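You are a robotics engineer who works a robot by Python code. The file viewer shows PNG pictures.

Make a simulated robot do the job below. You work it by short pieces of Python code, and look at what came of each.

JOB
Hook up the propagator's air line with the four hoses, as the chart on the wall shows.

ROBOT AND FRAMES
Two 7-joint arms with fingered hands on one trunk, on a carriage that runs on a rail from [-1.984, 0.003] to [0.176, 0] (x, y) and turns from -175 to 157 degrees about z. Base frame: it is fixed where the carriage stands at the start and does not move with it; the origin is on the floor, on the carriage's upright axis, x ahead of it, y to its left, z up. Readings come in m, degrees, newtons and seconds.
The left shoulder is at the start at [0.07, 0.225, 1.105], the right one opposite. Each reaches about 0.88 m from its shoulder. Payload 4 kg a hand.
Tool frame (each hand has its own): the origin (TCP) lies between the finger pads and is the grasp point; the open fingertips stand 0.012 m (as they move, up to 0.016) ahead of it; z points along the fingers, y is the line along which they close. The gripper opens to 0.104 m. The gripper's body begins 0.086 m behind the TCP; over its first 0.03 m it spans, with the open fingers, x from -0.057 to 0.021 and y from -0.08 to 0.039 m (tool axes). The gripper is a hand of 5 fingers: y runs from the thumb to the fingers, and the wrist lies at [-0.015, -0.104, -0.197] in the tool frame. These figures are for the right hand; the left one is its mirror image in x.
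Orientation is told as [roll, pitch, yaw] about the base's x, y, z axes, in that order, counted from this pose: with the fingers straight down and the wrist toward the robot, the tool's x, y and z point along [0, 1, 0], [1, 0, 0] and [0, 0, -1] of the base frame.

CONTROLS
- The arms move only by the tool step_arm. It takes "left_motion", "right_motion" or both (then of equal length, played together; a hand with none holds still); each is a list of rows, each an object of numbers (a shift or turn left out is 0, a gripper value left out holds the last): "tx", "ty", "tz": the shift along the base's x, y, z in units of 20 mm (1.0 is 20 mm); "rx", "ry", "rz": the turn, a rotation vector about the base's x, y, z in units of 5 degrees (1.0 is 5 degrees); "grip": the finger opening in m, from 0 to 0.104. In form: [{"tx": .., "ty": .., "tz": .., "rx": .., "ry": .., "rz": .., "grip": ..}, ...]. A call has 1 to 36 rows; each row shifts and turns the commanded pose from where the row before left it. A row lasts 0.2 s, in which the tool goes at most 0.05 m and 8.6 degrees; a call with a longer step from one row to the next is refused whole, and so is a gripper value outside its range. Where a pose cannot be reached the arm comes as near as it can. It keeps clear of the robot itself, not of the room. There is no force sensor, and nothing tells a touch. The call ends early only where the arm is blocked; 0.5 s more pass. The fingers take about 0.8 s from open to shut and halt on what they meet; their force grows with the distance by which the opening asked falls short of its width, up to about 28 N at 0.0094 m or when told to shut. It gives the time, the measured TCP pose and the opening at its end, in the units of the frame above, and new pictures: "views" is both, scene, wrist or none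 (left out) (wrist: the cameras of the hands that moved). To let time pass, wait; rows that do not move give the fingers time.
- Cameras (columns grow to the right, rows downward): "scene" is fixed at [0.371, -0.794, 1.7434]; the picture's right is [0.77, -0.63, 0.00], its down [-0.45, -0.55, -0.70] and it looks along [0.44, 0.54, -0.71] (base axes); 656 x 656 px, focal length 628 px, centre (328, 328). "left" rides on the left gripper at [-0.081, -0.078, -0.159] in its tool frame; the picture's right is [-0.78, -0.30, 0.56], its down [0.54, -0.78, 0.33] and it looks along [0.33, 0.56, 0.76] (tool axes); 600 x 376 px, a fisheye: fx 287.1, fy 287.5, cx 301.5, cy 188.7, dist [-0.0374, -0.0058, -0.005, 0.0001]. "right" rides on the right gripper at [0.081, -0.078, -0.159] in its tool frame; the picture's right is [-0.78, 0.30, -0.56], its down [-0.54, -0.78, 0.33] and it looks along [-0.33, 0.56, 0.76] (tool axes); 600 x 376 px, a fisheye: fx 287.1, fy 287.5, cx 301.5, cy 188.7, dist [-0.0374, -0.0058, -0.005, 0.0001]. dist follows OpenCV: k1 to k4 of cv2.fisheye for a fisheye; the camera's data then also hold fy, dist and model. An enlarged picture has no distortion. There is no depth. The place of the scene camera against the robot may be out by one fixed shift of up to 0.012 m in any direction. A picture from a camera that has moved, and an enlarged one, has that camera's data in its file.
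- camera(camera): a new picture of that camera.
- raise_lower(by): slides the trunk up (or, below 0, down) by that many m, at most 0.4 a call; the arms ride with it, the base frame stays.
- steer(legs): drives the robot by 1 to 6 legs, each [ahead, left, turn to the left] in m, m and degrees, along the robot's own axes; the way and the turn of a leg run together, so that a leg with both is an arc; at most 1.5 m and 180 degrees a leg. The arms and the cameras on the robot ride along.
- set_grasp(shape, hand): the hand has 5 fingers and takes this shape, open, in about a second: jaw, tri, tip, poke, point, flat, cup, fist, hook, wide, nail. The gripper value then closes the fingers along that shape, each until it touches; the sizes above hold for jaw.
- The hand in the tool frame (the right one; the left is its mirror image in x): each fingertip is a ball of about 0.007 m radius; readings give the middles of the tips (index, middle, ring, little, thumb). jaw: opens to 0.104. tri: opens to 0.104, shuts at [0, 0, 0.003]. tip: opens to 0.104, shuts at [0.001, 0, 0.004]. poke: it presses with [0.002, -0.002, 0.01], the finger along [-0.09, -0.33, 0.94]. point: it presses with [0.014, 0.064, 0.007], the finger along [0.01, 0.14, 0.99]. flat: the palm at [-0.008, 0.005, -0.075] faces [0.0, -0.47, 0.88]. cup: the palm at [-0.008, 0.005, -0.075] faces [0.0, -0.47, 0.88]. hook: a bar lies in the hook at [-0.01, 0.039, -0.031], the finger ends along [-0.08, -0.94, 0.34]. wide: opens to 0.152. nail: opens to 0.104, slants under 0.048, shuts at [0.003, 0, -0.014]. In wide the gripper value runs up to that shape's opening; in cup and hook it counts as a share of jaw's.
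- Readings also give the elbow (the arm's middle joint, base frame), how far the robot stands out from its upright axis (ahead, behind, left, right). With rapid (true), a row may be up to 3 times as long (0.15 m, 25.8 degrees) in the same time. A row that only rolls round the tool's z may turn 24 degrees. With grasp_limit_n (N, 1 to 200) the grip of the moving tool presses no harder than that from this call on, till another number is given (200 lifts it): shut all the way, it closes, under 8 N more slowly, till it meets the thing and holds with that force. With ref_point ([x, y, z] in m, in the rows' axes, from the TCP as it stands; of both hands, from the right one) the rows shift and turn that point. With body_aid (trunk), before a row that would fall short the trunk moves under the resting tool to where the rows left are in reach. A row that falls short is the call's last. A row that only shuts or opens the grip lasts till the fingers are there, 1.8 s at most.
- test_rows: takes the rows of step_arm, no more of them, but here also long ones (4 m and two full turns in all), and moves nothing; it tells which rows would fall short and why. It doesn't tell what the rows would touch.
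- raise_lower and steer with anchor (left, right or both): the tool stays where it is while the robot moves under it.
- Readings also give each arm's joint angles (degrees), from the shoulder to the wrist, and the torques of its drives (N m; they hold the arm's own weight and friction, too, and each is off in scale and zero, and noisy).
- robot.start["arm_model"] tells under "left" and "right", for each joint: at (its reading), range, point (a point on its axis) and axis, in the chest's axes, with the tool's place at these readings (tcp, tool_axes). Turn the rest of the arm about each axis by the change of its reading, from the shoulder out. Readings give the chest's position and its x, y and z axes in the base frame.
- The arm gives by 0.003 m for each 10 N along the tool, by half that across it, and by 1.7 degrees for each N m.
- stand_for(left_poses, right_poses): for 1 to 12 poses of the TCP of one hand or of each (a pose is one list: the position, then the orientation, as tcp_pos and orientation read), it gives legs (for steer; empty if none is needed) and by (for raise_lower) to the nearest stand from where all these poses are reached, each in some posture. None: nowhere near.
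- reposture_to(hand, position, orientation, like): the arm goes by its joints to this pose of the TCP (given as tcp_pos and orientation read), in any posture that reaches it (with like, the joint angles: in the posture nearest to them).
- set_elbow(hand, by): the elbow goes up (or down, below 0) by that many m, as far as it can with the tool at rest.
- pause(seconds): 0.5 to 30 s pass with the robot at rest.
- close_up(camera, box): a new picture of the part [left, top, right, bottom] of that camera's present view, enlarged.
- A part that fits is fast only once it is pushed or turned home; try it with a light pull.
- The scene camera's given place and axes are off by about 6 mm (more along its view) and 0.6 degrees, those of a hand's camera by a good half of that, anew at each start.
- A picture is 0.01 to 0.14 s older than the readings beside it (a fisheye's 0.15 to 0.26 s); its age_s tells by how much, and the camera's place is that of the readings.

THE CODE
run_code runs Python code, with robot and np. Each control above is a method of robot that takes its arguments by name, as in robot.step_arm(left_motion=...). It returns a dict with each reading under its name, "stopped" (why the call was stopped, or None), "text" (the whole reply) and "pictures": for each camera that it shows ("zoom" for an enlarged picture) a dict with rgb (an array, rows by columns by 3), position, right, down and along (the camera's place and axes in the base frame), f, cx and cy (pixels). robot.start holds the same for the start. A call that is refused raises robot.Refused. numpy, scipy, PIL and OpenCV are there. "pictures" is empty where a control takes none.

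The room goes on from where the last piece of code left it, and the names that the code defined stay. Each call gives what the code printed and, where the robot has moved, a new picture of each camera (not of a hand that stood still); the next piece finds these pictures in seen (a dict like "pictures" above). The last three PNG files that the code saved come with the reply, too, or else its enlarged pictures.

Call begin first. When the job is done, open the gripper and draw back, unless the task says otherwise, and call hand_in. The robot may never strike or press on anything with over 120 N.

Request:
begin()

```text
The code runs in /workdir/runs/start0.
clock: 0.0
left_tcp_pos: [0.6174, 0.0392, 1.2066]
left_orientation: [-0.1, -0.1, 0.2]
left_opening: 0.1037
left_shape: jaw
left_fingertips: [[-0.0058, 0.058, 0.0034], [0.0101, 0.0589, 0.0036], [0.0282, 0.0601, -0.0006], [0.0432, 0.0577, -0.0192], [0.0, -0.059, 0.0013]]
left_joint angles: [98.2, 5.2, -42.6, 70.9, 43.7, -115.2, 42.2]
left_joint torques: [19.03, -0.04, 3.61, 0.4, -0.48, 0.65, -0.11]
left_elbow: [0.4023, 0.2447, 1.1687]
right_tcp_pos: [0.4461, -0.4284, 1.1687]
right_orientation: [-0.1, 0.1, 0.0]
right_opening: 0.1036
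right_shape: jaw
right_fingertips: [[0.0056, 0.0582, 0.0033], [-0.0111, 0.0595, 0.0042], [-0.0281, 0.059, -0.0001], [-0.0428, 0.0572, -0.0191], [0.0003, -0.0592, 0.0021]]
right_joint angles: [78.0, 69.5, -21.4, 104.7, -100.5, 114.1, -156.7]
right_joint torques: [10.06, 2.7, 5.16, 0.02, -0.32, -0.69, -0.03]
right_elbow: [0.1943, -0.544, 1.0989]
trunk travel left (down, up): [-0.6, 0.34]
robot x, y, heading: [0.0012, -0.0003, 0.1]
stands out: [0.693, 2.204, 0.319, 0.615]
chest position: [0.0003, -0.0007, 1.105]
chest axes: [[1.0, 0.0, 0.0], [0.0, 1.0, 0.0], [0.0, 0.0, 1.0]]
at 0 s; pictures: scene, right, left
```

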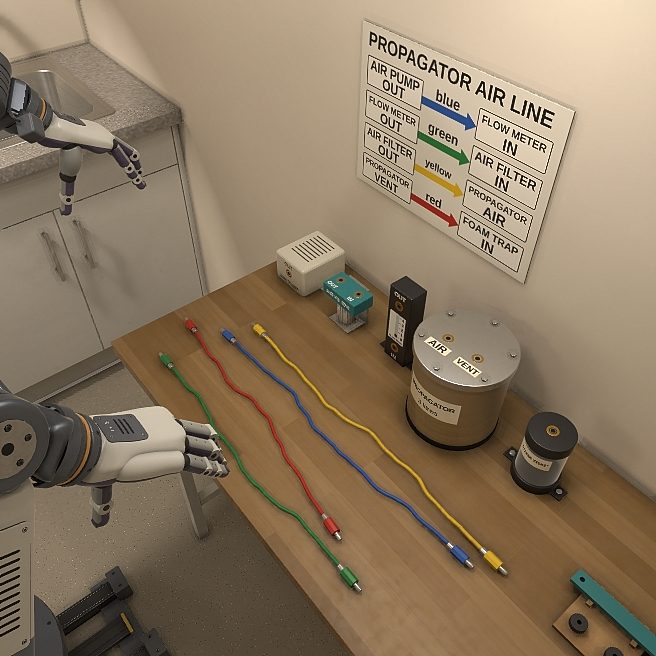

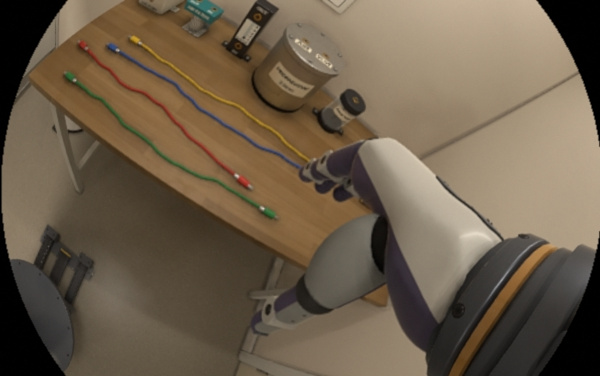

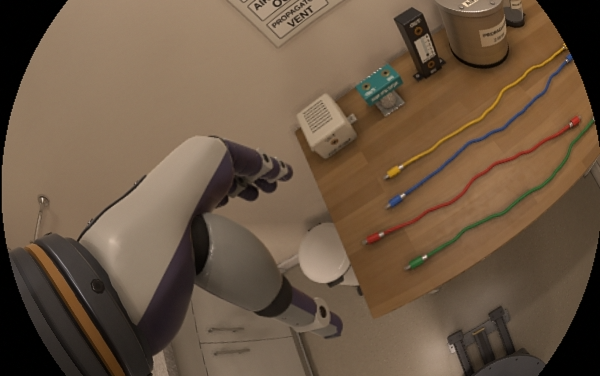

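```python
import json
print(robot.start.keys())
for k,v in robot.start.items():
    if k not in ('pictures','text'): print(k, v)
for k,p in robot.start['pictures'].items():
    print(k, {a:b for a,b in p.items() if a!='rgb'})
r=robot.close_up(camera='scene', box=[350,10,590,290])
r=robot.close_up(camera='scene', box=[265,220,435,390])
r=robot.close_up(camera='scene', box=[400,300,600,510])
print({a:b for a,b in r['pictures']['zoom'].items() if a!='rgb'}, r['pictures']['zoom']['rgb'].shape)
```

```text
dict_keys(['stopped', 'text', 'clock', 'left_tcp_pos', 'left_orientation', 'left_opening', 'left_shape', 'left_fingertips', 'left_joint angles', 'left_joint torques', 'left_elbow', 'right_tcp_pos', 'right_orientation', 'right_opening', 'right_shape', 'right_fingertips', 'right_joint angles', 'right_joint torques', 'right_elbow', 'trunk travel left (down, up)', 'robot x, y, heading', 'stands out', 'chest position', 'chest axes', 'pictures', 'arm_model'])
stopped None
clock 0.0
left_tcp_pos [0.6174, 0.0392, 1.2066]
left_orientation [-0.1, -0.1, 0.2]
left_opening 0.1037
left_shape jaw
left_fingertips [[-0.0058, 0.058, 0.0034], [0.0101, 0.0589, 0.0036], [0.0282, 0.0601, -0.0006], [0.0432, 0.0577, -0.0192], [0.0, -0.059, 0.0013]]
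left_joint angles [98.2, 5.2, -42.6, 70.9, 43.7, -115.2, 42.2]
left_joint torques [19.03, -0.04, 3.61, 0.4, -0.48, 0.65, -0.11]
left_elbow [0.4023, 0.2447, 1.1687]
right_tcp_pos [0.4461, -0.4284, 1.1687]
right_orientation [-0.1, 0.1, 0.0]
right_opening 0.1036
right_shape jaw
right_fingertips [[0.0056, 0.0582, 0.0033], [-0.0111, 0.0595, 0.0042], [-0.0281, 0.059, -0.0001], [-0.0428, 0.0572, -0.0191], [0.0003, -0.0592, 0.0021]]
right_joint angles [78.0, 69.5, -21.4, 104.7, -100.5, 114.1, -156.7]
right_joint torques [10.06, 2.7, 5.16, 0.02, -0.32, -0.69, -0.03]
right_elbow [0.1943, -0.544, 1.0989]
trunk travel left (down, up) [-0.6, 0.34]
robot x, y, heading [0.0012, -0.0003, 0.1]
stands out [0.693, 2.204, 0.319, 0.615]
chest position [0.0003, -0.0007, 1.105]
chest axes [[1.0, 0.0, 0.0], [0.0, 1.0, 0.0], [0.0, 0.0, 1.0]]
arm_model {'left': {'at': [98.22, 5.17, -42.64, 70.89, 43.72, -115.17, 42.24], 'range': [[-66.0, 170.0], [-23.0, 147.0], [-147.0, 147.0], [2.0, 144.0], [-164.0, 164.0], [-115.0, 115.0], [-172.0, 172.0]], 'point': [[0.07, 0.155, 0.0], [0.07, 0.225, 0.0], [0.1705, 0.2342, 0.0145], [0.4042, 0.2421, 0.0632], [0.4518, 0.186, 0.1371], [0.5128, 0.0536, 0.2988], [0.5459, 0.0537, 0.2548]], 'axis': [[0.0, -1.0, 0.0], [-0.1431, 0.0, 0.9897], [-0.9857, -0.09, -0.1425], [0.1625, -0.7326, -0.661], [-0.2802, 0.6081, -0.7428], [-0.5364, -0.7409, -0.4041], [-0.6013, -0.0004, 0.799]], 'slides': [False, False, False, False, False, False, False], 'tcp': [0.6171, 0.0387, 0.1014], 'tool_axes': [[-0.0009, 1.0, -0.0001], [1.0, 0.0009, -0.0006], [-0.0006, -0.0001, -1.0]]}, 'right': {'at': [78.04, 69.46, -21.44, 104.7, -100.48, 114.13, -156.65], 'range': [[-66.0, 170.0], [-23.0, 147.0], [-147.0, 147.0], [2.0, 144.0], [-164.0, 164.0], [-115.0, 115.0], [-172.0, 172.0]], 'point': [[0.07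, -0.155, 0.0], [0.07, -0.225, 0.0], [0.105, -0.3205, -0.0074], [0.1972, -0.5408, -0.0079], [0.2499, -0.5213, 0.08], [0.342, -0.4426, 0.2608], [0.3751, -0.4426, 0.2168]], 'axis': [[0.0, -1.0, 0.0], [-0.2071, 0.0, -0.9783], [0.3432, -0.9364, -0.0727], [-0.7771, -0.3266, 0.5381], [0.4232, 0.3617, 0.8307], [-0.3167, 0.9181, -0.2383], [0.6017, 0.0002, -0.7987]], 'slides': [False, False, False, False, False, False, False], 'tcp': [0.4464, -0.4275, 0.0635], 'tool_axes': [[-0.0002, 1.0, 0.0001], [1.0, 0.0002, -0.0001], [-0.0001, 0.0001, -1.0]]}}
scene {'position': array([ 0.371 , -0.794 ,  1.7434]), 'right': array([ 0.7729, -0.6345,  0.    ]), 'down': array([-0.4528, -0.5515, -0.7006]), 'along': array([ 0.4446,  0.5415, -0.7135]), 'f': 627.6, 'cx': 328.0, 'cy': 328.0, 'age_s': 0.111}
right {'position': array([ 0.3675, -0.3452,  1.3283]), 'right': array([ 0.2973, -0.7759,  0.5564]), 'down': array([-0.7765, -0.5357, -0.3321]), 'along': array([ 0.5556, -0.3332, -0.7617]), 'f': 287.1, 'cx': 301.5, 'cy': 188.7, 'fy': 287.5, 'dist': array([-0.0374, -0.0058, -0.005 ,  0.0001]), 'model': 'fisheye', 'age_s': 0.251}
left {'position': array([ 0.5381, -0.042 ,  1.3648]), 'right': array([-0.297 , -0.7756, -0.5571]), 'down': array([-0.7784,  0.5345, -0.3291]), 'along': array([ 0.553 ,  0.3359, -0.7625]), 'f': 287.1, 'cx': 301.5, 'cy': 188.7, 'fy': 287.5, 'dist': array([-0.0374, -0.0058, -0.005 ,  0.0001]), 'model': 'fisheye', 'age_s': 0.239}
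{'position': array([ 0.371 , -0.794 ,  1.7434]), 'right': array([ 0.7729, -0.6345,  0.    ]), 'down': array([-0.4528, -0.5515, -0.7006]), 'along': array([ 0.4446,  0.5415, -0.7135]), 'f': 1960.5, 'cx': -209.3, 'cy': 87.5, 'age_s': 0.111} (656, 656, 3)
at 0 s; pictures: 002_zoom.png, 003_zoom.png, 004_zoom.png
```

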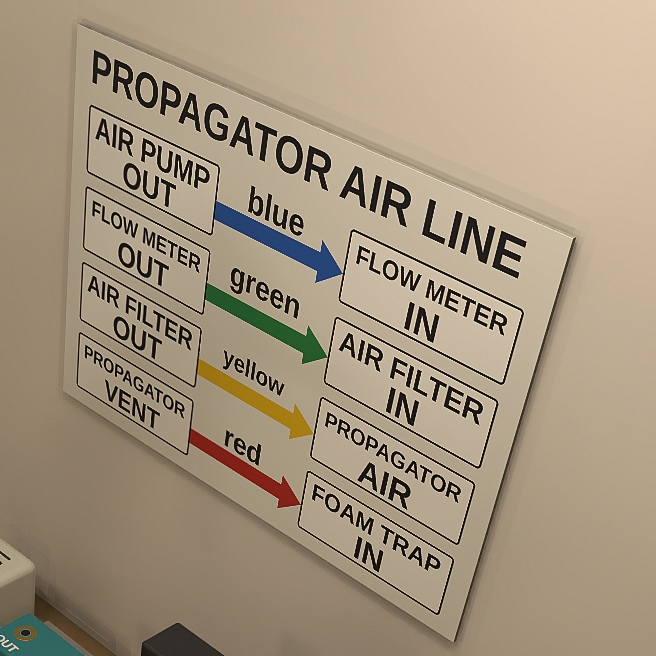

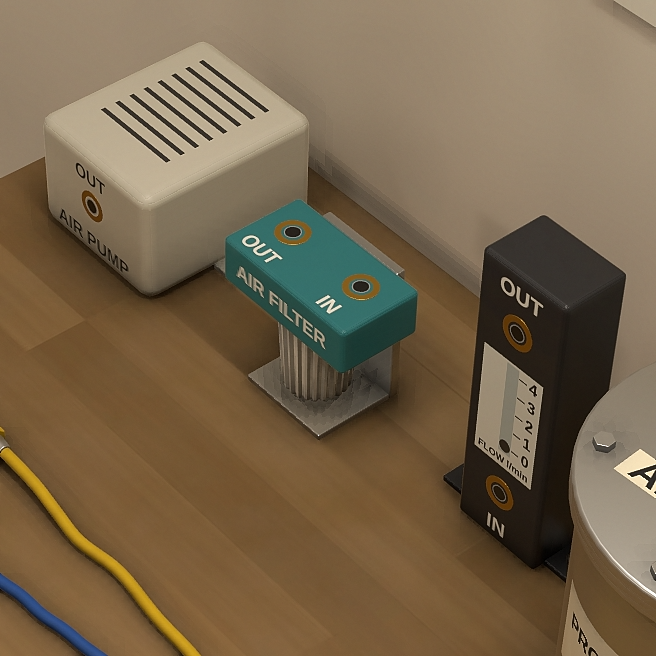

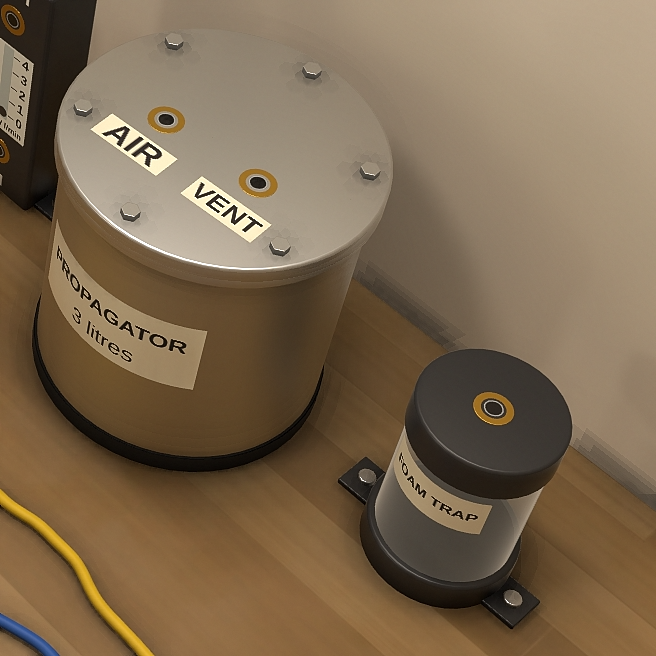

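```python
r=robot.close_up(camera='scene', box=[150,295,280,425])
r=robot.close_up(camera='scene', box=[300,500,410,610])
r=robot.close_up(camera='scene', box=[420,500,530,610])
```

```text
at 0 s; pictures: 005_zoom.png, 006_zoom.png, 007_zoom.png
```

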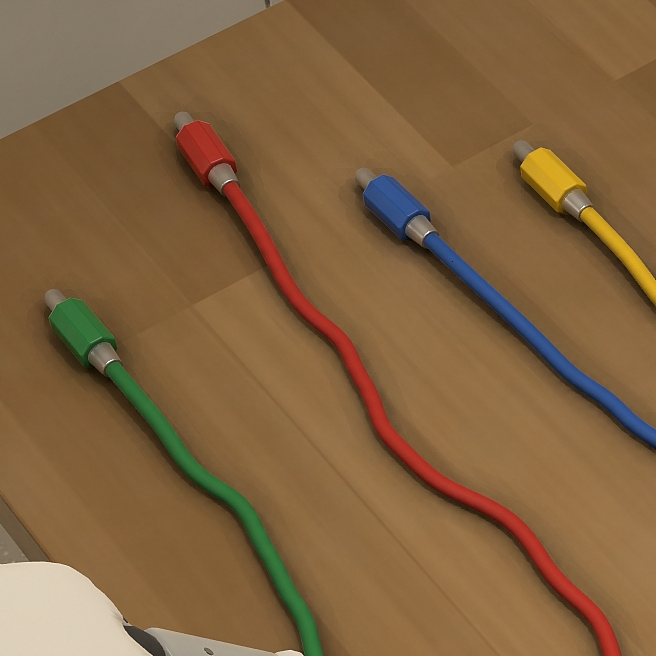

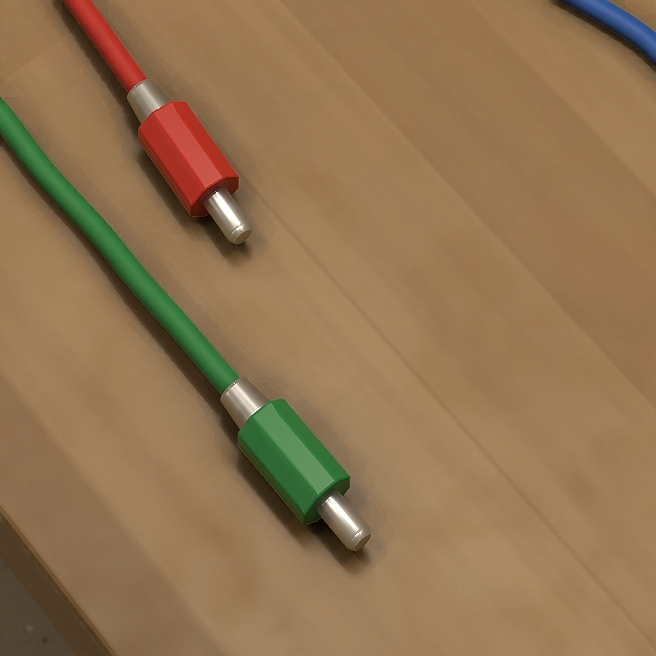

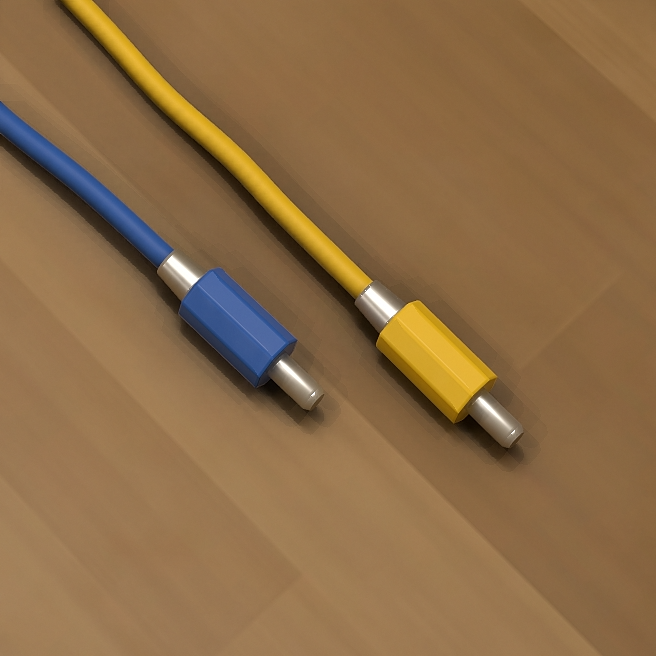

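```python
import cv2
from PIL import Image
from scipy.spatial.transform import Rotation as Rot
np.set_printoptions(precision=4, suppress=True, linewidth=150)
def camR(p):
    M=np.array([p['right'],p['down'],p['along']],float).T
    U,S,Vt=np.linalg.svd(M); return U@Vt
def ray(p,u,v):
    fx=p['f']; fy=p.get('fy',fx)
    x=(u-p['cx'])/fx; y=(v-p['cy'])/fy
    if p.get('model')=='fisheye':
        k=p['dist']; td=np.hypot(x,y); t=td
        for _ in range(20):
            t=td/(1+k[0]*t**2+k[1]*t**4+k[2]*t**6+k[3]*t**8)
        s=np.sin(t)/max(td,1e-9); d=np.array([x*s,y*s,np.cos(t)])
    else:
        d=np.array([x,y,1.]); d/=np.linalg.norm(d)
    return np.array(p['position'],float), camR(p)@d
def proj(p,X):
    c=camR(p).T@(np.array(X,float)-p['position'])
    fx=p['f']; fy=p.get('fy',fx)
    if p.get('model')=='fisheye':
        r=np.hypot(c[0],c[1]); t=np.arctan2(r,c[2]); k=p['dist']
        td=t*(1+k[0]*t**2+k[1]*t**4+k[2]*t**6+k[3]*t**8)
        return np.array([p['cx']+fx*td*c[0]/r,p['cy']+fy*td*c[1]/r])
    return np.array([p['cx']+fx*c[0]/c[2],p['cy']+fy*c[1]/c[2]])
def tri(rays):
    A=np.zeros((3,3)); b=np.zeros(3)
    for o,d in rays:
        P=np.eye(3)-np.outer(d,d); A+=P; b+=P@o
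    X=np.linalg.solve(A,b)
    return X,[float(np.linalg.norm(np.cross(X-o,d))) for o,d in rays]
def onz(r,z):
    o,d=r; return o+d*(z-o[2])/d[2]
def zoom(cam,box):
    return robot.close_up(camera=cam,box=[int(b) for b in box])['pictures']['zoom']
S=robot.start['pictures']['scene']
zs1=zoom('scene',[265,220,435,390]); zs2=zoom('scene',[400,300,600,510])
zl1=zoom('left',[290,0,460,170]); zl2=zoom('left',[350,150,470,290]); zr1=zoom('right',[220,0,380,140])
for z in (zl1,zl2,zr1): print(z['rgb'].shape,z['f'],z['cx'],z['cy'])
```

```text
(600, 600, 3) 683.3 45.2 644.4
(600, 600, 3) 1019.1 -154.5 159.3
(600, 600, 3) 859.1 306.1 727.0
at 0 s; pictures: 010_zoom.png, 011_zoom.png, 012_zoom.png
```

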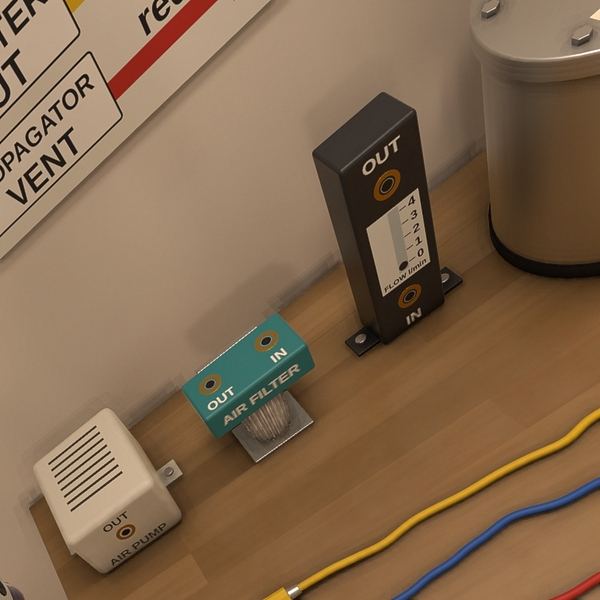

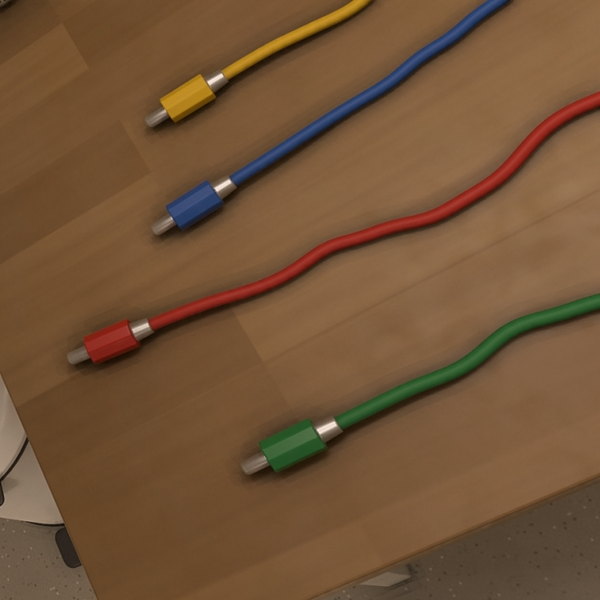

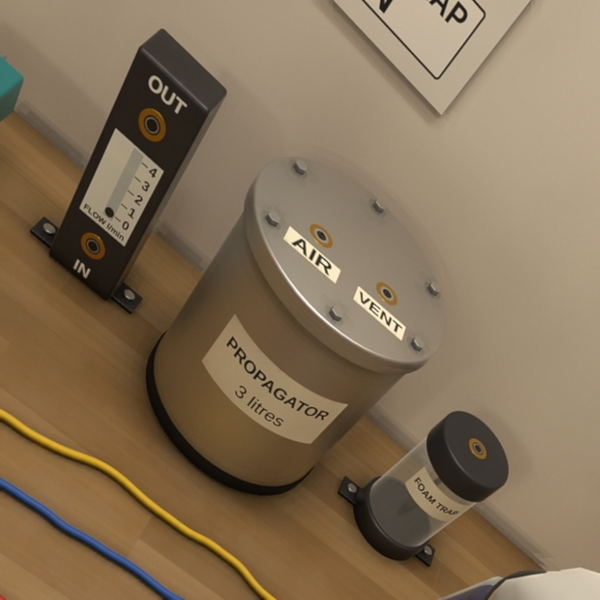

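```python
obs={
'pumpOUT':[(zs1,92.5,206),(zl1,126,532)],
'filtOUT':[(zs1,293,232.5),(zl1,210,385)],
'filtIN':[(zs1,360.5,287),(zl1,266,341.5)],
'flowOUT':[(zs1,517,333),(zl1,386.5,185),(zr1,152,124.5)],
'flowIN':[(zs1,499,493),(zl1,409,296),(zr1,93,246)],
'AIR':[(zs2,166,119.5),(zr1,321,236.5)],
'VENT':[(zs2,258,183),(zr1,387,293.5)],
'foam':[(zs2,493,408),(zr1,477.5,449)],
}
P={}
for k,o in obs.items():
    X,e=tri([ray(*a) for a in o]); P[k]=X; print(k,X,np.round(e,4))
def sp(u,v,box): return (S, box[0]+u*(box[2]-box[0])/656, box[1]+v*(box[3]-box[1])/656)
b=[150,295,280,425]
for k,a,c in [('g',(82,331),(293,446)),('r',(206,152),(111,342)),('b',(396,206),(194,206)),('y',(553,180),(187,99))]:
    X,e=tri([ray(*sp(*a,b)),ray(zl2,*c)]); print(k,X,e)
R0=robot.start['pictures']['right']
for k,a,c in [('g',(349,577),(268,213)),('r',(331.5,526.5),(243,181.5))]:
    X,e=tri([ray(S,*a),ray(R0,*c)]); print(k,X,e)
```

```text
pumpOUT [0.9631 0.0608 0.8561] [0.0005 0.0005]
filtOUT [ 0.9959 -0.0739  0.9099] [0. 0.]
filtIN [ 0.9948 -0.1284  0.9109] [0.0002 0.0002]
flowOUT [ 0.9902 -0.2402  0.9609] [0.002  0.0045 0.0061]
flowIN [ 0.9904 -0.24    0.8503] [0.0019 0.0045 0.006 ]
AIR [ 0.9779 -0.3685  0.9886] [0.0025 0.0025]
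VENT [ 0.9809 -0.4294  0.9895] [0.002 0.002]
foam [ 1.0047 -0.5753  0.9304] [0.0018 0.0018]
g [0.6388 0.0284 0.8316] [0.001940300902251507, 0.0019403009022517556]
r [0.7269 0.0857 0.8277] [0.001960230080523308, 0.001960230080523401]
b [0.7704 0.0108 0.8277] [0.001518347619237422, 0.0015183476192372597]
y [ 0.8283 -0.0163  0.8268] [0.001018048202191608, 0.0010180482021916193]
g [ 0.6389 -0.5149  0.8222] [0.0023159941896220186, 0.0023159941896222]
r [ 0.6698 -0.4371  0.8219] [0.002505416064472114, 0.0025054160644723184]
at 0 s; pictures: none, as the robot has not moved
```

```python
for u,v in [(112,343),(272,263),(362,655),(655,498),(570,443)]:
    print((u,v),onz(ray(S,u,v),0.817))
r=robot.set_grasp(shape='tri',hand='right'); print('tri open',r['right_fingertips'],r['right_opening'])
r=robot.set_grasp(shape='tip',hand='left'); print('tip open',r['left_fingertips'],r['left_opening'])
for g in (0.045,0.03,0.018):
    r=robot.step_arm(right_motion=[{'grip':g},{},{}],left_motion=[{'grip':g},{},{}])
    print(g,'tri',r['right_fingertips'],r['right_opening']); print(g,'tip',r['left_fingertips'],r['left_opening'])
print(r['text'])
z=zoom('scene',[0,70,170,240]); z=zoom('scene',[70,380,240,550])
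```

```text
(112, 343) [0.5838 0.1532 0.817 ]
(272, 263) [0.9816 0.153  0.817 ]
(362, 655) [ 0.5862 -0.6052  0.817 ]
(655, 498) [ 1.1142 -0.7309  0.817 ]
(570, 443) [ 1.0968 -0.5786  0.817 ]
tri open [[0.0089, 0.0578, 0.0035], [-0.0088, 0.0592, 0.0044], [-0.0256, -0.0081, -0.05], [-0.0363, -0.0096, -0.0555], [0.0003, -0.0592, 0.0021]] 0.1024
tip open [[-0.0012, 0.0581, 0.003], [0.0091, -0.0039, -0.042], [0.0249, -0.0076, -0.0495], [0.0357, -0.0101, -0.0545], [0.0, -0.059, 0.0013]] 0.1035
0.045 tri [[0.0093, 0.03, 0.0043], [-0.0089, 0.0284, 0.0044], [-0.0251, -0.007, -0.0549], [-0.0351, -0.0079, -0.0624], [-0.0003, -0.0304, 0.0032]] 0.0453
0.045 tip [[-0.0001, 0.0301, 0.0042], [0.0088, -0.0044, -0.0469], [0.0252, -0.0065, -0.0554], [0.0363, -0.0082, -0.0621], [-0.0002, -0.0305, 0.003]] 0.0455
0.03 tri [[0.009, 0.021, 0.0037], [-0.0092, 0.022, 0.0029], [-0.0255, -0.0073, -0.0564], [-0.0368, -0.0078, -0.0619], [0.0006, -0.0225, 0.0024]] 0.0288
0.03 tip [[-0.0002, 0.0226, 0.0036], [0.0088, -0.0044, -0.0469], [0.0252, -0.0065, -0.0554], [0.0373, -0.0082, -0.0609], [-0.0007, -0.023, 0.0037]] 0.03
0.018 tri [[0.0088, 0.0164, 0.0037], [-0.0089, 0.015, 0.0043], [-0.0248, -0.0074, -0.0554], [-0.035, -0.0074, -0.0614], [-0.0002, -0.0173, 0.0026]] 0.0186
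0.018 tip [[-0.0002, 0.0144, 0.0048], [0.0078, -0.0043, -0.0471], [0.0248, -0.0073, -0.0558], [0.0374, -0.0077, -0.0624], [0.0002, -0.0169, 0.0036]] 0.0172
clock: 6.8
left_tcp_pos: [0.6174, 0.0392, 1.2066]
left_orientation: [-0.1, -0.1, 0.2]
left_opening: 0.0172
left_shape: tip
left_fingertips: [[-0.0002, 0.0144, 0.0048], [0.0078, -0.0043, -0.0471], [0.0248, -0.0073, -0.0558], [0.0374, -0.0077, -0.0624], [0.0002, -0.0169, 0.0036]]
left_joint angles: [98.2, 5.2, -42.6, 70.9, 43.7, -115.2, 42.2]
left_joint torques: [18.98, -0.15, 3.85, 0.18, -0.46, 0.62, -0.11]
left_elbow: [0.4023, 0.2447, 1.1687]
right_tcp_pos: [0.4461, -0.4284, 1.1687]
right_orientation: [-0.1, 0.1, 0.0]
right_opening: 0.0186
right_shape: tri
right_fingertips: [[0.0088, 0.0164, 0.0037], [-0.0089, 0.015, 0.0043], [-0.0248, -0.0074, -0.0554], [-0.035, -0.0074, -0.0614], [-0.0002, -0.0173, 0.0026]]
right_joint angles: [78.0, 69.5, -21.4, 104.7, -100.5, 114.1, -156.7]
right_joint torques: [10.0, 2.56, 5.12, 0.02, -0.31, -0.62, 0.0]
right_elbow: [0.1943, -0.544, 1.0989]
left joints allow a turn about the tool's z of: [100.0, -70.0]
right joints allow a turn about the tool's z of: [100.0, -10.0]
trunk travel left (down, up): [-0.6, 0.34]
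robot x, y, heading: [0.0012, -0.0003, 0.1]
stands out: [0.659, 2.204, 0.319, 0.615]
chest position: [0.0003, -0.0007, 1.105]
chest axes: [[1.0, 0.0, 0.0], [0.0, 1.0, 0.0], [0.0, 0.0, 1.0]]
at 7 s; pictures: scene, right, left, 018_zoom.png, 019_zoom.png
```

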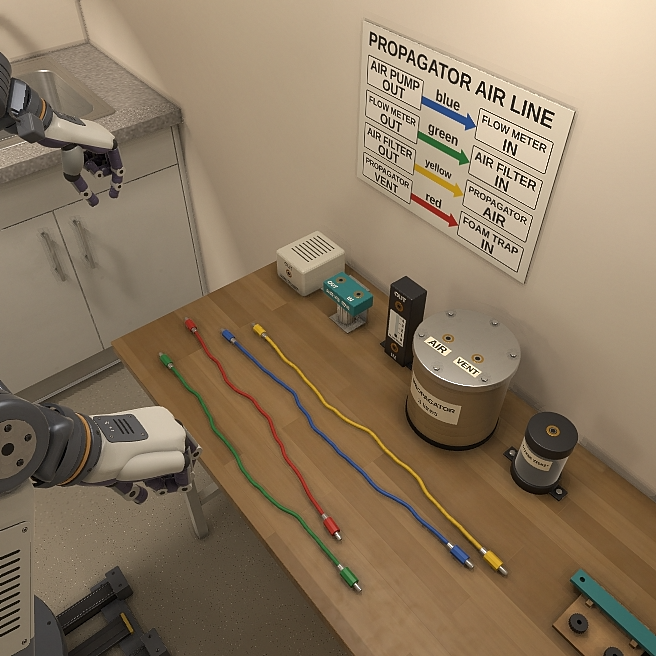

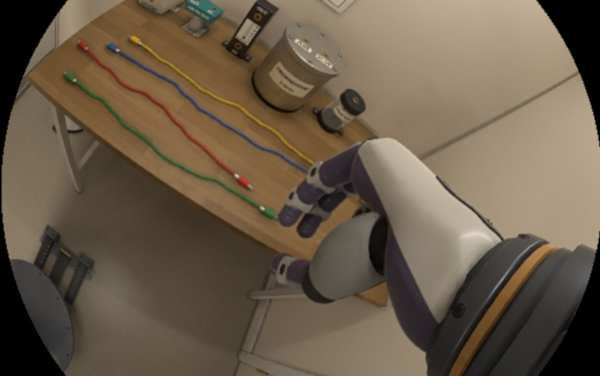

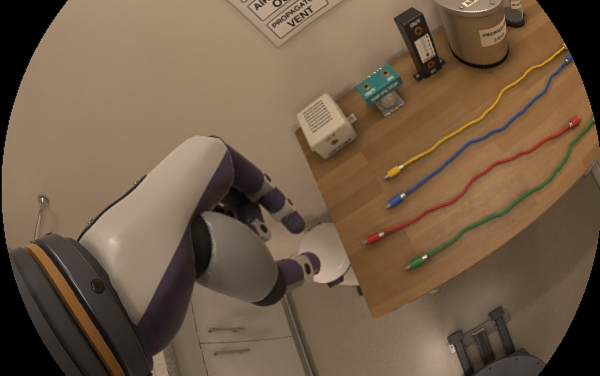

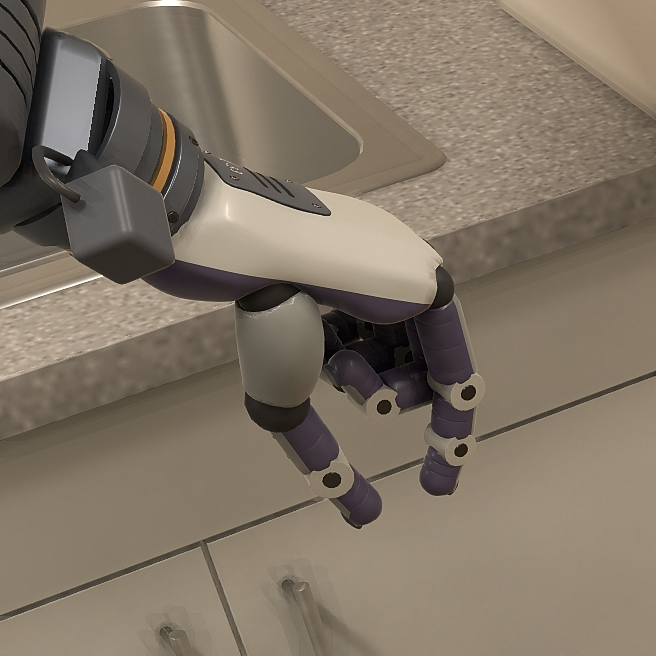

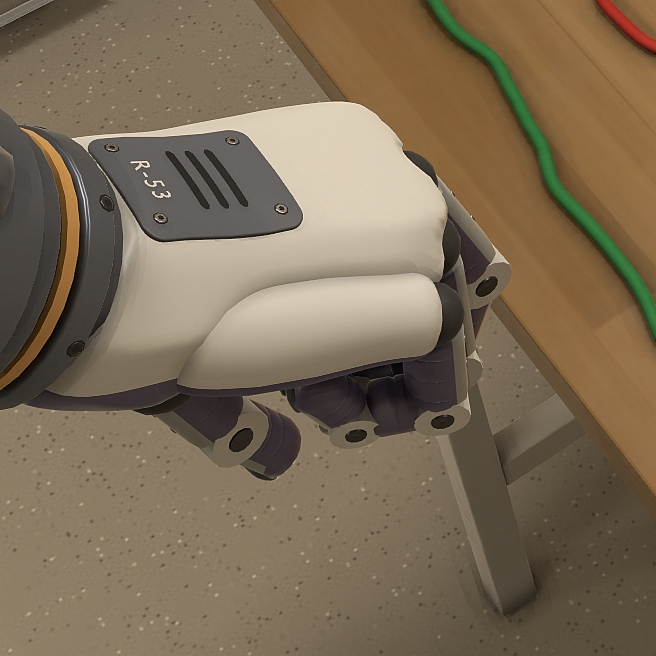

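```python
from scipy.optimize import least_squares
AM=robot.start['arm_model']
R0=np.array([[0,1,0],[1,0,0],[0,0,-1.]]).T
def ori2R(o): return Rot.from_euler('xyz',o,degrees=True).as_matrix()@R0
def R2ori(R): return Rot.from_matrix(R@R0.T).as_euler('xyz',degrees=True)
def rotm(ax,deg):
    ax=np.array(ax,float); ax/=np.linalg.norm(ax); t=np.radians(deg)
    K=np.array([[0,-ax[2],ax[1]],[ax[2],0,-ax[0]],[-ax[1],ax[0],0]])
    return np.eye(3)+np.sin(t)*K+(1-np.cos(t))*K@K
def unit(v): v=np.array(v,float); return v/np.linalg.norm(v)
def fk(h,q):
    m=AM[h]; R=np.eye(3); t=np.zeros(3); pts=[]; axs=[]
    for i in range(7):
        p=np.array(m['point'][i]); a=np.array(m['axis'][i])
        pts.append(R@p+t); axs.append(R@unit(a))
        Ri=rotm(a,q[i]-m['at'][i]); t=R@(p-Ri@p)+t; R=R@Ri
    return R@np.array(m['tcp'])+t, R@np.array(m['tool_axes']).T, np.array(pts), np.array(axs)
def ik(h,p,R,q0,it=60,margin=4):
    rg=np.array(AM[h]['range']); lo=rg[:,0]+margin; hi=rg[:,1]-margin; q=np.clip(np.array(q0,float),lo,hi); mid=(lo+hi)/2; half=(hi-lo)/2
    for k in range(it):
        x,Rx,pts,axs=fk(h,q)
        e=np.r_[p-x,0.25*Rot.from_matrix(R@Rx.T).as_rotvec()]
        J=np.r_[np.cross(axs,x-pts).T,0.25*axs.T]
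        if np.linalg.norm(e)<3e-4 and k>it//3: break
        Jp=J.T@np.linalg.inv(J@J.T+(1e-4+0.05*e@e)*np.eye(6))
        dq=Jp@e+(np.eye(7)-Jp@J)@(-0.15*((q-mid)/half)**5)*(k<it*0.7)
        dq*=min(1,0.4/max(1e-9,np.abs(dq).max()))
        q=np.clip(q+np.degrees(dq),lo,hi)
    return q,np.linalg.norm(e)
def tochest(stand,p,R):
    x,th,z=stand; Rc=rotm([0,0,1],th); return Rc.T@(np.array(p)-[x,0,z]),Rc.T@R
def toolR(h,s,n,a=12):
    """s stem direction, n direction in which the fingers point (made normal to s); a tilt"""
    s=unit(s); n=np.array(n,float); n=unit(n-s*(n@s)); a=np.radians(a)
    xi=s*np.cos(a)-n*np.sin(a); z=s*np.sin(a)+n*np.cos(a)
    x=xi if h=='right' else -xi
    return np.array([x,np.cross(z,x),z]).T
rng=np.random.default_rng(0)
def sols(h,stand,p,R,n=12):
    pc,Rc=tochest(stand,p,R); rg=np.array(AM[h]['range']); out=[]
    for k in range(n):
        q,e=ik(h,pc,Rc,rng.uniform(rg[:,0],rg[:,1])*0.8)
        if e<1e-3:
            mg=np.min(np.minimum(q-rg[:,0],rg[:,1]-q))
            if not any(np.abs(q-o[1]).max()<35 for o in out): out.append((mg,q))
    return sorted(out,key=lambda o:-o[0])
def show(h,stand,p,R,name=''):
    for mg,q in sols(h,stand,p,R)[:3]:
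        pts=fk(h,q)[2]; Rc=rotm([0,0,1],stand[1]); W=pts@Rc.T+[stand[0],0,stand[2]]
        print(name,h,stand,'mg%.0f'%mg,np.round(q),'elb',np.round(W[3],2),'wr',np.round(W[5],2))
import time; t0=time.time()
for st in [(0.176,20,1.25),(0.176,20,1.1)]:
    show('right',st,[0.828,-0.016,0.826],toolR('right',[0,1,0],[0,0,-1]),'pickY')
    show('right',st,[0.978,-0.3685,1.005],toolR('right',[0,0,-1],[1,0,0]),'AIR')
    show('right',st,[0.945,0.06,0.856],toolR('right',[1,0,0],[0,0,-1]),'pump')
    show('right',st,[0.995,-0.128,0.928],toolR('right',[0,0,-1],[1,0,0]),'filtIN')
print(time.time()-t0)
```

```text
pickY right (0.176, 20, 1.25) mg51 [ 53.  48. -79.  93.  28. -54.  87.] elb [ 0.58 -0.35  1.11] wr [ 0.72 -0.07  1.02]
pickY right (0.176, 20, 1.25) mg20 [ 16.  -3.   8.  93.  -3. -71.  15.] elb [ 0.42 -0.13  0.93] wr [ 0.72 -0.07  1.02]
pickY right (0.176, 20, 1.25) mg13 [  63.   48.  -92.   93. -151.   51.  -86.] elb [ 0.6  -0.34  1.14] wr [ 0.72 -0.07  1.02]
AIR right (0.176, 20, 1.25) mg62 [ 22.  73. -33.  64.  -3.  34.  -8.] elb [ 0.48 -0.47  1.15] wr [ 0.79 -0.47  1.06]
AIR right (0.176, 20, 1.25) mg60 [ 59.  78. -87.  64.  30.  37. -26.] elb [ 0.5  -0.47  1.21] wr [ 0.79 -0.47  1.06]
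AIR right (0.176, 20, 1.25) mg59 [ 17.  43.  24.  64. -79.  56.  26.] elb [ 0.48 -0.38  1.02] wr [ 0.79 -0.47  1.06]
filtIN right (0.176, 20, 1.25) mg70 [ 47.  56. -70.  72.  65.  13. -76.] elb [ 0.56 -0.39  1.11] wr [ 0.81 -0.23  0.98]
filtIN right (0.176, 20, 1.25) mg64 [ 24.  41. -21.  72. -70.  15.  31.] elb [ 0.51 -0.35  1.02] wr [ 0.81 -0.23  0.98]
filtIN right (0.176, 20, 1.25) mg51 [  48.   56.  -72.   72. -113.  -14.  103.] elb [ 0.56 -0.39  1.12] wr [ 0.81 -0.23  0.98]
pickY right (0.176, 20, 1.1) mg38 [ 82.  55. -94. 106.  47. -62.  88.] elb [ 0.61 -0.37  1.07] wr [ 0.72 -0.07  1.02]
pickY right (0.176, 20, 1.1) mg35 [ 45.  45. -44. 106.  34. -80.  66.] elb [ 0.57 -0.34  0.93] wr [ 0.72 -0.07  1.02]
pickY right (0.176, 20, 1.1) mg33 [  93.   53. -109.  106. -131.   57.  -87.] elb [ 0.61 -0.36  1.11] wr [ 0.72 -0.07  1.02]
AIR right (0.176, 20, 1.1) mg64 [ 22.  83. -20.  74. -26.  32.  24.] elb [ 0.47 -0.49  1.06] wr [ 0.79 -0.47  1.06]
AIR right (0.176, 20, 1.1) mg61 [ 54.  86. -58.  74. -12.  31.  15.] elb [ 0.47 -0.49  1.09] wr [ 0.79 -0.47  1.06]
AIR right (0.176, 20, 1.1) mg37 [-29. 102.   8.  74.  27.  32. -11.] elb [ 0.48 -0.48  1.15] wr [ 0.79 -0.47  1.06]
filtIN right (0.176, 20, 1.1) mg56 [ 72.  67. -85.  88. -41.  -5.  42.] elb [ 0.56 -0.42  1.05] wr [ 0.81 -0.23  0.98]
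filtIN right (0.176, 20, 1.1) mg56 [ 49.  63. -54.  88.  60.  -8. -69.] elb [ 0.55 -0.42  1.  ] wr [ 0.81 -0.23  0.98]
filtIN right (0.176, 20, 1.1) mg45 [  84.   67. -102.   88.  117.    9. -110.] elb [ 0.57 -0.42  1.08] wr [ 0.81 -0.23  0.98]
1.7271811962127686
at 7 s; pictures: none, as the robot has not moved
```

```python
def nroll(r): # fingers' direction for a stem along +x: 0 down, + toward +y
    return [0,np.sin(np.radians(r)),-np.cos(np.radians(r))]
for th in (20,45,60):
  for r_ in (0,30,50):
    show('right',(0.176,th,1.2),[0.945,0.06,0.856],toolR('right',[1,0,0],nroll(r_)),'pump r%d'%r_)
for th in (-35,-55):
  for r_ in (0,-30,-50):
    show('left',(0.176,th,1.2),[0.972,-0.24,0.85],toolR('left',[1,0,0],nroll(r_)),'flowIN r%d'%r_)
  show('left',(0.176,th,1.2),[0.80,-0.61,0.826],toolR('left',[0,-1,0],[0,0,-1]),'pickB')
  show('left',(0.176,th,1.2),[0.85,-0.64,0.826],toolR('left',[0,-1,0],[0,0,-1]),'pickY')
  show('left',(0.176,th,1.2),[1.005,-0.575,0.95],toolR('left',[0,0,-1],[1,0,0]),'foam')
  show('left',(0.176,th,1.2),[0.996,-0.074,0.93],toolR('left',[0,0,-1],[1,0,0]),'filtOUT')
for u,v in [(460,555),(494,561),(572,580),(555,625)]: print(onz(ray(S,u,v),0.826))
```

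```text
pump r30 right (0.176, 20, 1.2) mg32 [  74.   16.  -76.   40. -120.   83.  -39.] elb [ 0.65 -0.15  1.11] wr [0.89 0.06 1.07]
pump r30 right (0.176, 20, 1.2) mg22 [ 60.   4. -22.  41.  10. -93. 126.] elb [ 0.61 -0.1   1.05] wr [0.89 0.06 1.07]
pump r30 right (0.176, 20, 1.2) mg14 [ 60.  -9.  17.  41. -30. -91. 112.] elb [ 0.58 -0.04  1.05] wr [0.89 0.06 1.07]
pump r50 right (0.176, 20, 1.2) mg50 [ 73.  28. -82.  52. -99.  65. -39.] elb [ 0.65 -0.22  1.11] wr [ 0.89 -0.02  1.06]
pump r50 right (0.176, 20, 1.2) mg35 [ 62.  24. -54.  52.  59. -76. 137.] elb [ 0.63 -0.21  1.06] wr [ 0.89 -0.02  1.06]
pump r50 right (0.176, 20, 1.2) mg31 [  84.   27. -107.   52.  101.  -55.  141.] elb [ 0.66 -0.21  1.16] wr [ 0.89 -0.02  1.06]
pump r0 right (0.176, 45, 1.2) mg20 [ 53.  -3.  43.  59. -74. -95. 100.] elb [0.58 0.09 1.01] wr [0.89 0.16 1.05]
pump r0 right (0.176, 45, 1.2) mg16 [ 91.  -7. 125.  59.  25.  58. -63.] elb [0.6  0.15 1.19] wr [0.89 0.16 1.05]
pump r0 right (0.176, 45, 1.2) mg13 [ 49.   2.  30.  59. 119. 102. -77.] elb [0.59 0.06 0.99] wr [0.89 0.16 1.05]
pump r30 right (0.176, 45, 1.2) mg37 [  88.   62. -110.   76.  -98.   71.  -20.] elb [ 0.72 -0.19  1.19] wr [0.89 0.06 1.07]
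pump r30 right (0.176, 45, 1.2) mg19 [ 51.  -2.  52.  76. -47. -96.  88.] elb [0.58 0.08 1.  ] wr [0.89 0.06 1.07]
pump r30 right (0.176, 45, 1.2) mg10 [  34.   40.  -10.   76.   28. -105.  136.] elb [ 0.65 -0.15  0.99] wr [0.89 0.06 1.07]
pump r50 right (0.176, 45, 1.2) mg57 [ 65.  72. -81.  80. -96.  58. -28.] elb [ 0.69 -0.25  1.15] wr [ 0.89 -0.02  1.06]
pump r50 right (0.176, 45, 1.2) mg39 [  30.   61.  -27.   80. -114.   76.  -33.] elb [ 0.66 -0.25  1.06] wr [ 0.89 -0.02  1.06]
pump r50 right (0.176, 45, 1.2) mg25 [ 31.  62. -30.  80.  67. -74. 147.] elb [ 0.67 -0.25  1.07] wr [ 0.89 -0.02  1.06]
pump r0 right (0.176, 60, 1.2) mg23 [ 58.   0.  72.  74. -90. -81.  88.] elb [0.57 0.19 1.02] wr [0.89 0.16 1.05]
pump r0 right (0.176, 60, 1.2) mg22 [ 78.  -1. 101.  74.  60.  60. -86.] elb [0.59 0.23 1.13] wr [0.89 0.16 1.05]
pump r0 right (0.176, 60, 1.2) mg12 [  62.   70.  -79.   74. -120.  103.  -21.] elb [ 0.74 -0.1   1.14] wr [0.89 0.16 1.05]
pump r30 right (0.176, 60, 1.2) mg42 [  42.   86.  -61.   86. -104.   73.  -21.] elb [ 0.72 -0.19  1.18] wr [0.89 0.06 1.07]
pump r30 right (0.176, 60, 1.2) mg28 [  62.    5.   82.   86.  117.   85. -110.] elb [0.6  0.18 1.04] wr [0.89 0.06 1.07]
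pump r30 right (0.176, 60, 1.2) mg21 [ 102.   15.  126.   86.   69.   41. -112.] elb [0.66 0.17 1.26] wr [0.89 0.06 1.07]
pump r50 right (0.176, 60, 1.2) mg31 [ -35.   74.   26.   87. -103.   64.  -32.] elb [ 0.67 -0.25  1.12] wr [ 0.89 -0.02  1.06]
pump r50 right (0.176, 60, 1.2) mg29 [-19. 106. -27.  87. 116. -31. 143.] elb [ 0.71 -0.18  1.27] wr [ 0.89 -0.02  1.06]
pump r50 right (0.176, 60, 1.2) mg23 [-41.  77.  29.  87.  81. -61. 149.] elb [ 0.68 -0.25  1.14] wr [ 0.89 -0.02  1.06]
flowIN r-50 left (0.176, -35, 1.2) mg26 [  70.   18.  -58.   28. -118.   69.  -41.] elb [0.67 0.04 1.09] wr [ 0.92 -0.16  1.05]
flowIN r-50 left (0.176, -35, 1.2) mg19 [ 68.  -4.  49.  28. -37. -74. 115.] elb [ 0.62 -0.05  1.08] wr [ 0.92 -0.16  1.05]
flowIN r-50 left (0.176, -35, 1.2) mg17 [ 70.  -6.  62.  28. 131.  72. -67.] elb [ 0.62 -0.06  1.09] wr [ 0.92 -0.16  1.05]
filtOUT left (0.176, -35, 1.2) mg57 [ 34.  54. -46.  87. -20. -20.   1.] elb [0.62 0.29 1.03] wr [0.81 0.03 0.99]
filtOUT left (0.176, -35, 1.2) mg57 [ 22.  42. -21.  87.  10. -19. -47.] elb [0.58 0.26 0.97] wr [0.81 0.03 0.99]
filtOUT left (0.176, -35, 1.2) mg49 [ 18.  26.  -1.  87.  33. -25. -90.] elb [0.54 0.2  0.92] wr [0.81 0.03 0.99]
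flowIN r-30 left (0.176, -55, 1.2) mg29 [  88.   46. -118.   50.  -85.   69.  -23.] elb [0.73 0.   1.18] wr [ 0.92 -0.24  1.07]
flowIN r-30 left (0.176, -55, 1.2) mg27 [ 62.   4.  55.  50. -54. -88. 109.] elb [ 0.61 -0.15  1.05] wr [ 0.92 -0.24  1.07]
flowIN r-30 left (0.176, -55, 1.2) mg26 [ 62.   3.  58.  50. 123.  87. -72.] elb [ 0.61 -0.16  1.05] wr [ 0.92 -0.24  1.07]
flowIN r-50 left (0.176, -55, 1.2) mg37 [  43.   49.  -29.   62. -125.   78.  -31.] elb [0.7  0.08 1.04] wr [ 0.92 -0.16  1.05]
flowIN r-50 left (0.176, -55, 1.2) mg22 [ 44.  50. -32.  62.  57. -77. 150.] elb [0.71 0.08 1.05] wr [ 0.92 -0.16  1.05]
flowIN r-50 left (0.176, -55, 1.2) mg20 [ 94.   6. 127.  63.  84.  52. -97.] elb [ 0.64 -0.17  1.21] wr [ 0.92 -0.16  1.05]
filtOUT left (0.176, -55, 1.2) mg45 [-17.  46.  21.  99.  15. -17. -48.] elb [0.58 0.25 0.97] wr [0.81 0.03 0.99]
filtOUT left (0.176, -55, 1.2) mg45 [ -9.  33.  29.  99.  39. -24. -88.] elb [0.54 0.2  0.92] wr [0.81 0.03 0.99]
filtOUT left (0.176, -55, 1.2) mg43 [-23.  58.  14.  99. -18. -17.  -3.] elb [0.61 0.28 1.03] wr [0.81 0.03 0.99]
[ 0.7916 -0.5961  0.826 ]
[ 0.8241 -0.6348  0.826 ]
[ 0.8904 -0.7263  0.826 ]
[ 0.8186 -0.7492  0.826 ]
at 7 s; pictures: none, as the robot has not moved
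```

```python
ST={'r':r}
def upd(r):
    ST['r']=r
    if r.get('stopped'): print('STOPPED:',r['stopped'])
    return r
def pose(h):
    r=ST['r']; return np.array(r[h+'_tcp_pos'],float), ori2R(r[h+'_orientation'])
def stand():
    r=ST['r']; return (r['chest position'][0], r['robot x, y, heading'][2], r['chest position'][2])
def info(h):
    r=ST['r']; print(h,r[h+'_tcp_pos'],r[h+'_orientation'],'open',r[h+'_opening'],'q',r[h+'_joint angles'],'elb',r[h+'_elbow'],'chest',r['chest position'],r['robot x, y, heading'][2])
def mkrows(dp,rv,vs=0.025,vr=5.0,n=None,ease=True):
    dp=np.array(dp,float); rv=np.array(rv,float)
    if n is None: n=int(max(1,np.ceil(np.linalg.norm(dp)/vs),np.ceil(np.linalg.norm(rv)/vr)))
    w=np.ones(n)
    if ease and n>=3: w=np.r_[0.5,np.ones(n-1),0.5]
    w/=w.sum()
    return [dict(zip(('tx','ty','tz','rx','ry','rz'),map(float,np.r_[dp*k/0.02,rv*k/5]))) for k in w]
def plan(h,wps,**kw):
    p,R=pose(h); rows=[]
    for p2,R2 in wps:
        p2=p if p2 is None else np.array(p2,float); R2=R if R2 is None else R2
        rows+=mkrows(p2-p,np.degrees(Rot.from_matrix(R2@R.T).as_rotvec()),**kw); p,R=p2,R2
    return rows
def play(h,rows,**kw):
    for i in range(0,len(rows),36):
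        r=upd(robot.step_arm(**{h+'_motion':rows[i:i+36]},**kw))
        if r.get('stopped'): print(r['text'][:600]); return False
    return True
def test(h,wps,**kw):
    rows=plan(h,wps,**kw)
    if len(rows)>36: rows=plan(h,wps,vs=0.05,vr=12,ease=False)
    t=robot.test_rows(**{h+'_motion':rows}); return t
def go(h,wps,**kw): return play(h,plan(h,wps,**kw))
def rel(h,dp,rv=(0,0,0),vs=0.01,n=None,**kw): return play(h,mkrows(dp,rv,vs=vs,vr=3,n=n),**kw)
def grip(h,g,**kw): return play(h,[{'grip':g},{},{}],**kw)
TZ=0.817
def sdbox(p,lo,hi):
    d=np.maximum(np.array(lo)-p,p-np.array(hi)); return np.linalg.norm(np.maximum(d,0))+min(d.max(),0)
def sdcyl(p,c,r,z):
    d=np.array([np.hypot(p[0]-c[0],p[1]-c[1])-r,p[2]-z]); return np.linalg.norm(np.maximum(d,0))+min(d.max(),0)
OBS={'table':lambda p:sdbox(p,[0.585,-1.2,0.7],[1.2,0.153,TZ]),'wall':lambda p:1.09-p[0],
 'prop':lambda p:sdcyl(p,(1.0,-0.398),0.088,0.99),'flow':lambda p:sdbox(p,[0.99,-0.265,0.8],[1.045,-0.215,1.0]),
 'filt':lambda p:sdbox(p,[0.965,-0.15,0.8],[1.03,-0.05,0.911]),'pump':lambda p:sdbox(p,[0.963,0.015,0.8],[1.08,0.105,0.895]),
 'foam':lambda p:sdcyl(p,(1.005,-0.575),0.04,0.931)}
HS={'cam':([0.086,-0.086,-0.17],0.032),'wrist':([-0.015,-0.104,-0.197],0.055),'base':([-0.015,-0.068,-0.15],0.042),'palm':([-0.017,-0.015,-0.11],0.038),
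 'kn1':([0.01,0.022,-0.08],0.015),'kn4':([-0.045,0.02,-0.08],0.015),'pip1':([0.009,0.036,-0.036],0.012),'pip4':([-0.04,0.02,-0.042],0.012),'thb':([0.002,-0.048,-0.07],0.02),'thb2':([0,-0.035,-0.025],0.011)}
def clear(h,p,R,elb=None,top=4):
    out=[]; m=np.array([1 if h=='right' else -1,1,1]); sp={k:(p+R@(np.array(c)*m),rr) for k,(c,rr) in HS.items()}
    if elb is not None:
        w=sp['wrist'][0]
        for f in (0,.33,.66): sp['fore%.1f'%f]=(np.array(elb)+(w-np.array(elb))*f,0.06)
    for k,(c,rr) in sp.items():
        for o,f in OBS.items(): out.append((round(float(f(c)-rr),3),k,o))
    return sorted(out)[:top]
upd(robot.raise_lower(by=0.12))
r=upd(robot.steer(legs=[[0.174,0,0]]))
print(r['text'])
```

```text
clock: 11.0
left_tcp_pos: [0.7888, 0.0405, 1.3263]
left_orientation: [-0.1, -0.1, 0.2]
left_opening: 0.0183
left_shape: tip
left_fingertips: [[-0.0007, 0.016, 0.0046], [0.0078, -0.0043, -0.0471], [0.0252, -0.0066, -0.0553], [0.0374, -0.0077, -0.0624], [0.0002, -0.0169, 0.0036]]
left_joint angles: [98.1, 5.1, -42.5, 71.0, 43.6, -115.2, 42.2]
left_joint torques: [19.23, -0.06, 3.83, 0.35, -0.49, 0.62, -0.12]
left_elbow: [0.578, 0.2428, 1.2919]
right_tcp_pos: [0.6198, -0.4277, 1.289]
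right_orientation: [-0.1, 0.1, 0.1]
right_opening: 0.0186
right_shape: tri
right_fingertips: [[0.0088, 0.0164, 0.0037], [-0.0089, 0.015, 0.0043], [-0.0248, -0.0074, -0.0554], [-0.035, -0.0074, -0.0614], [-0.0002, -0.0173, 0.0026]]
right_joint angles: [77.8, 69.5, -21.2, 104.8, -100.5, 114.1, -156.6]
right_joint torques: [10.22, 2.66, 5.27, 0.02, -0.29, -0.65, -0.01]
right_elbow: [0.3704, -0.5433, 1.2184]
trunk travel left (down, up): [-0.72, 0.22]
robot x, y, heading: [0.1745, 0.0041, 0.3]
stands out: [0.659, 2.379, 0.319, 0.615]
chest position: [0.1733, -0.0004, 1.2254]
chest axes: [[1.0, 0.0015, 0.0007], [-0.0015, 1.0, 0.0], [-0.0007, 0.0, 1.0]]
at 11 s; pictures: scene, right, left
```

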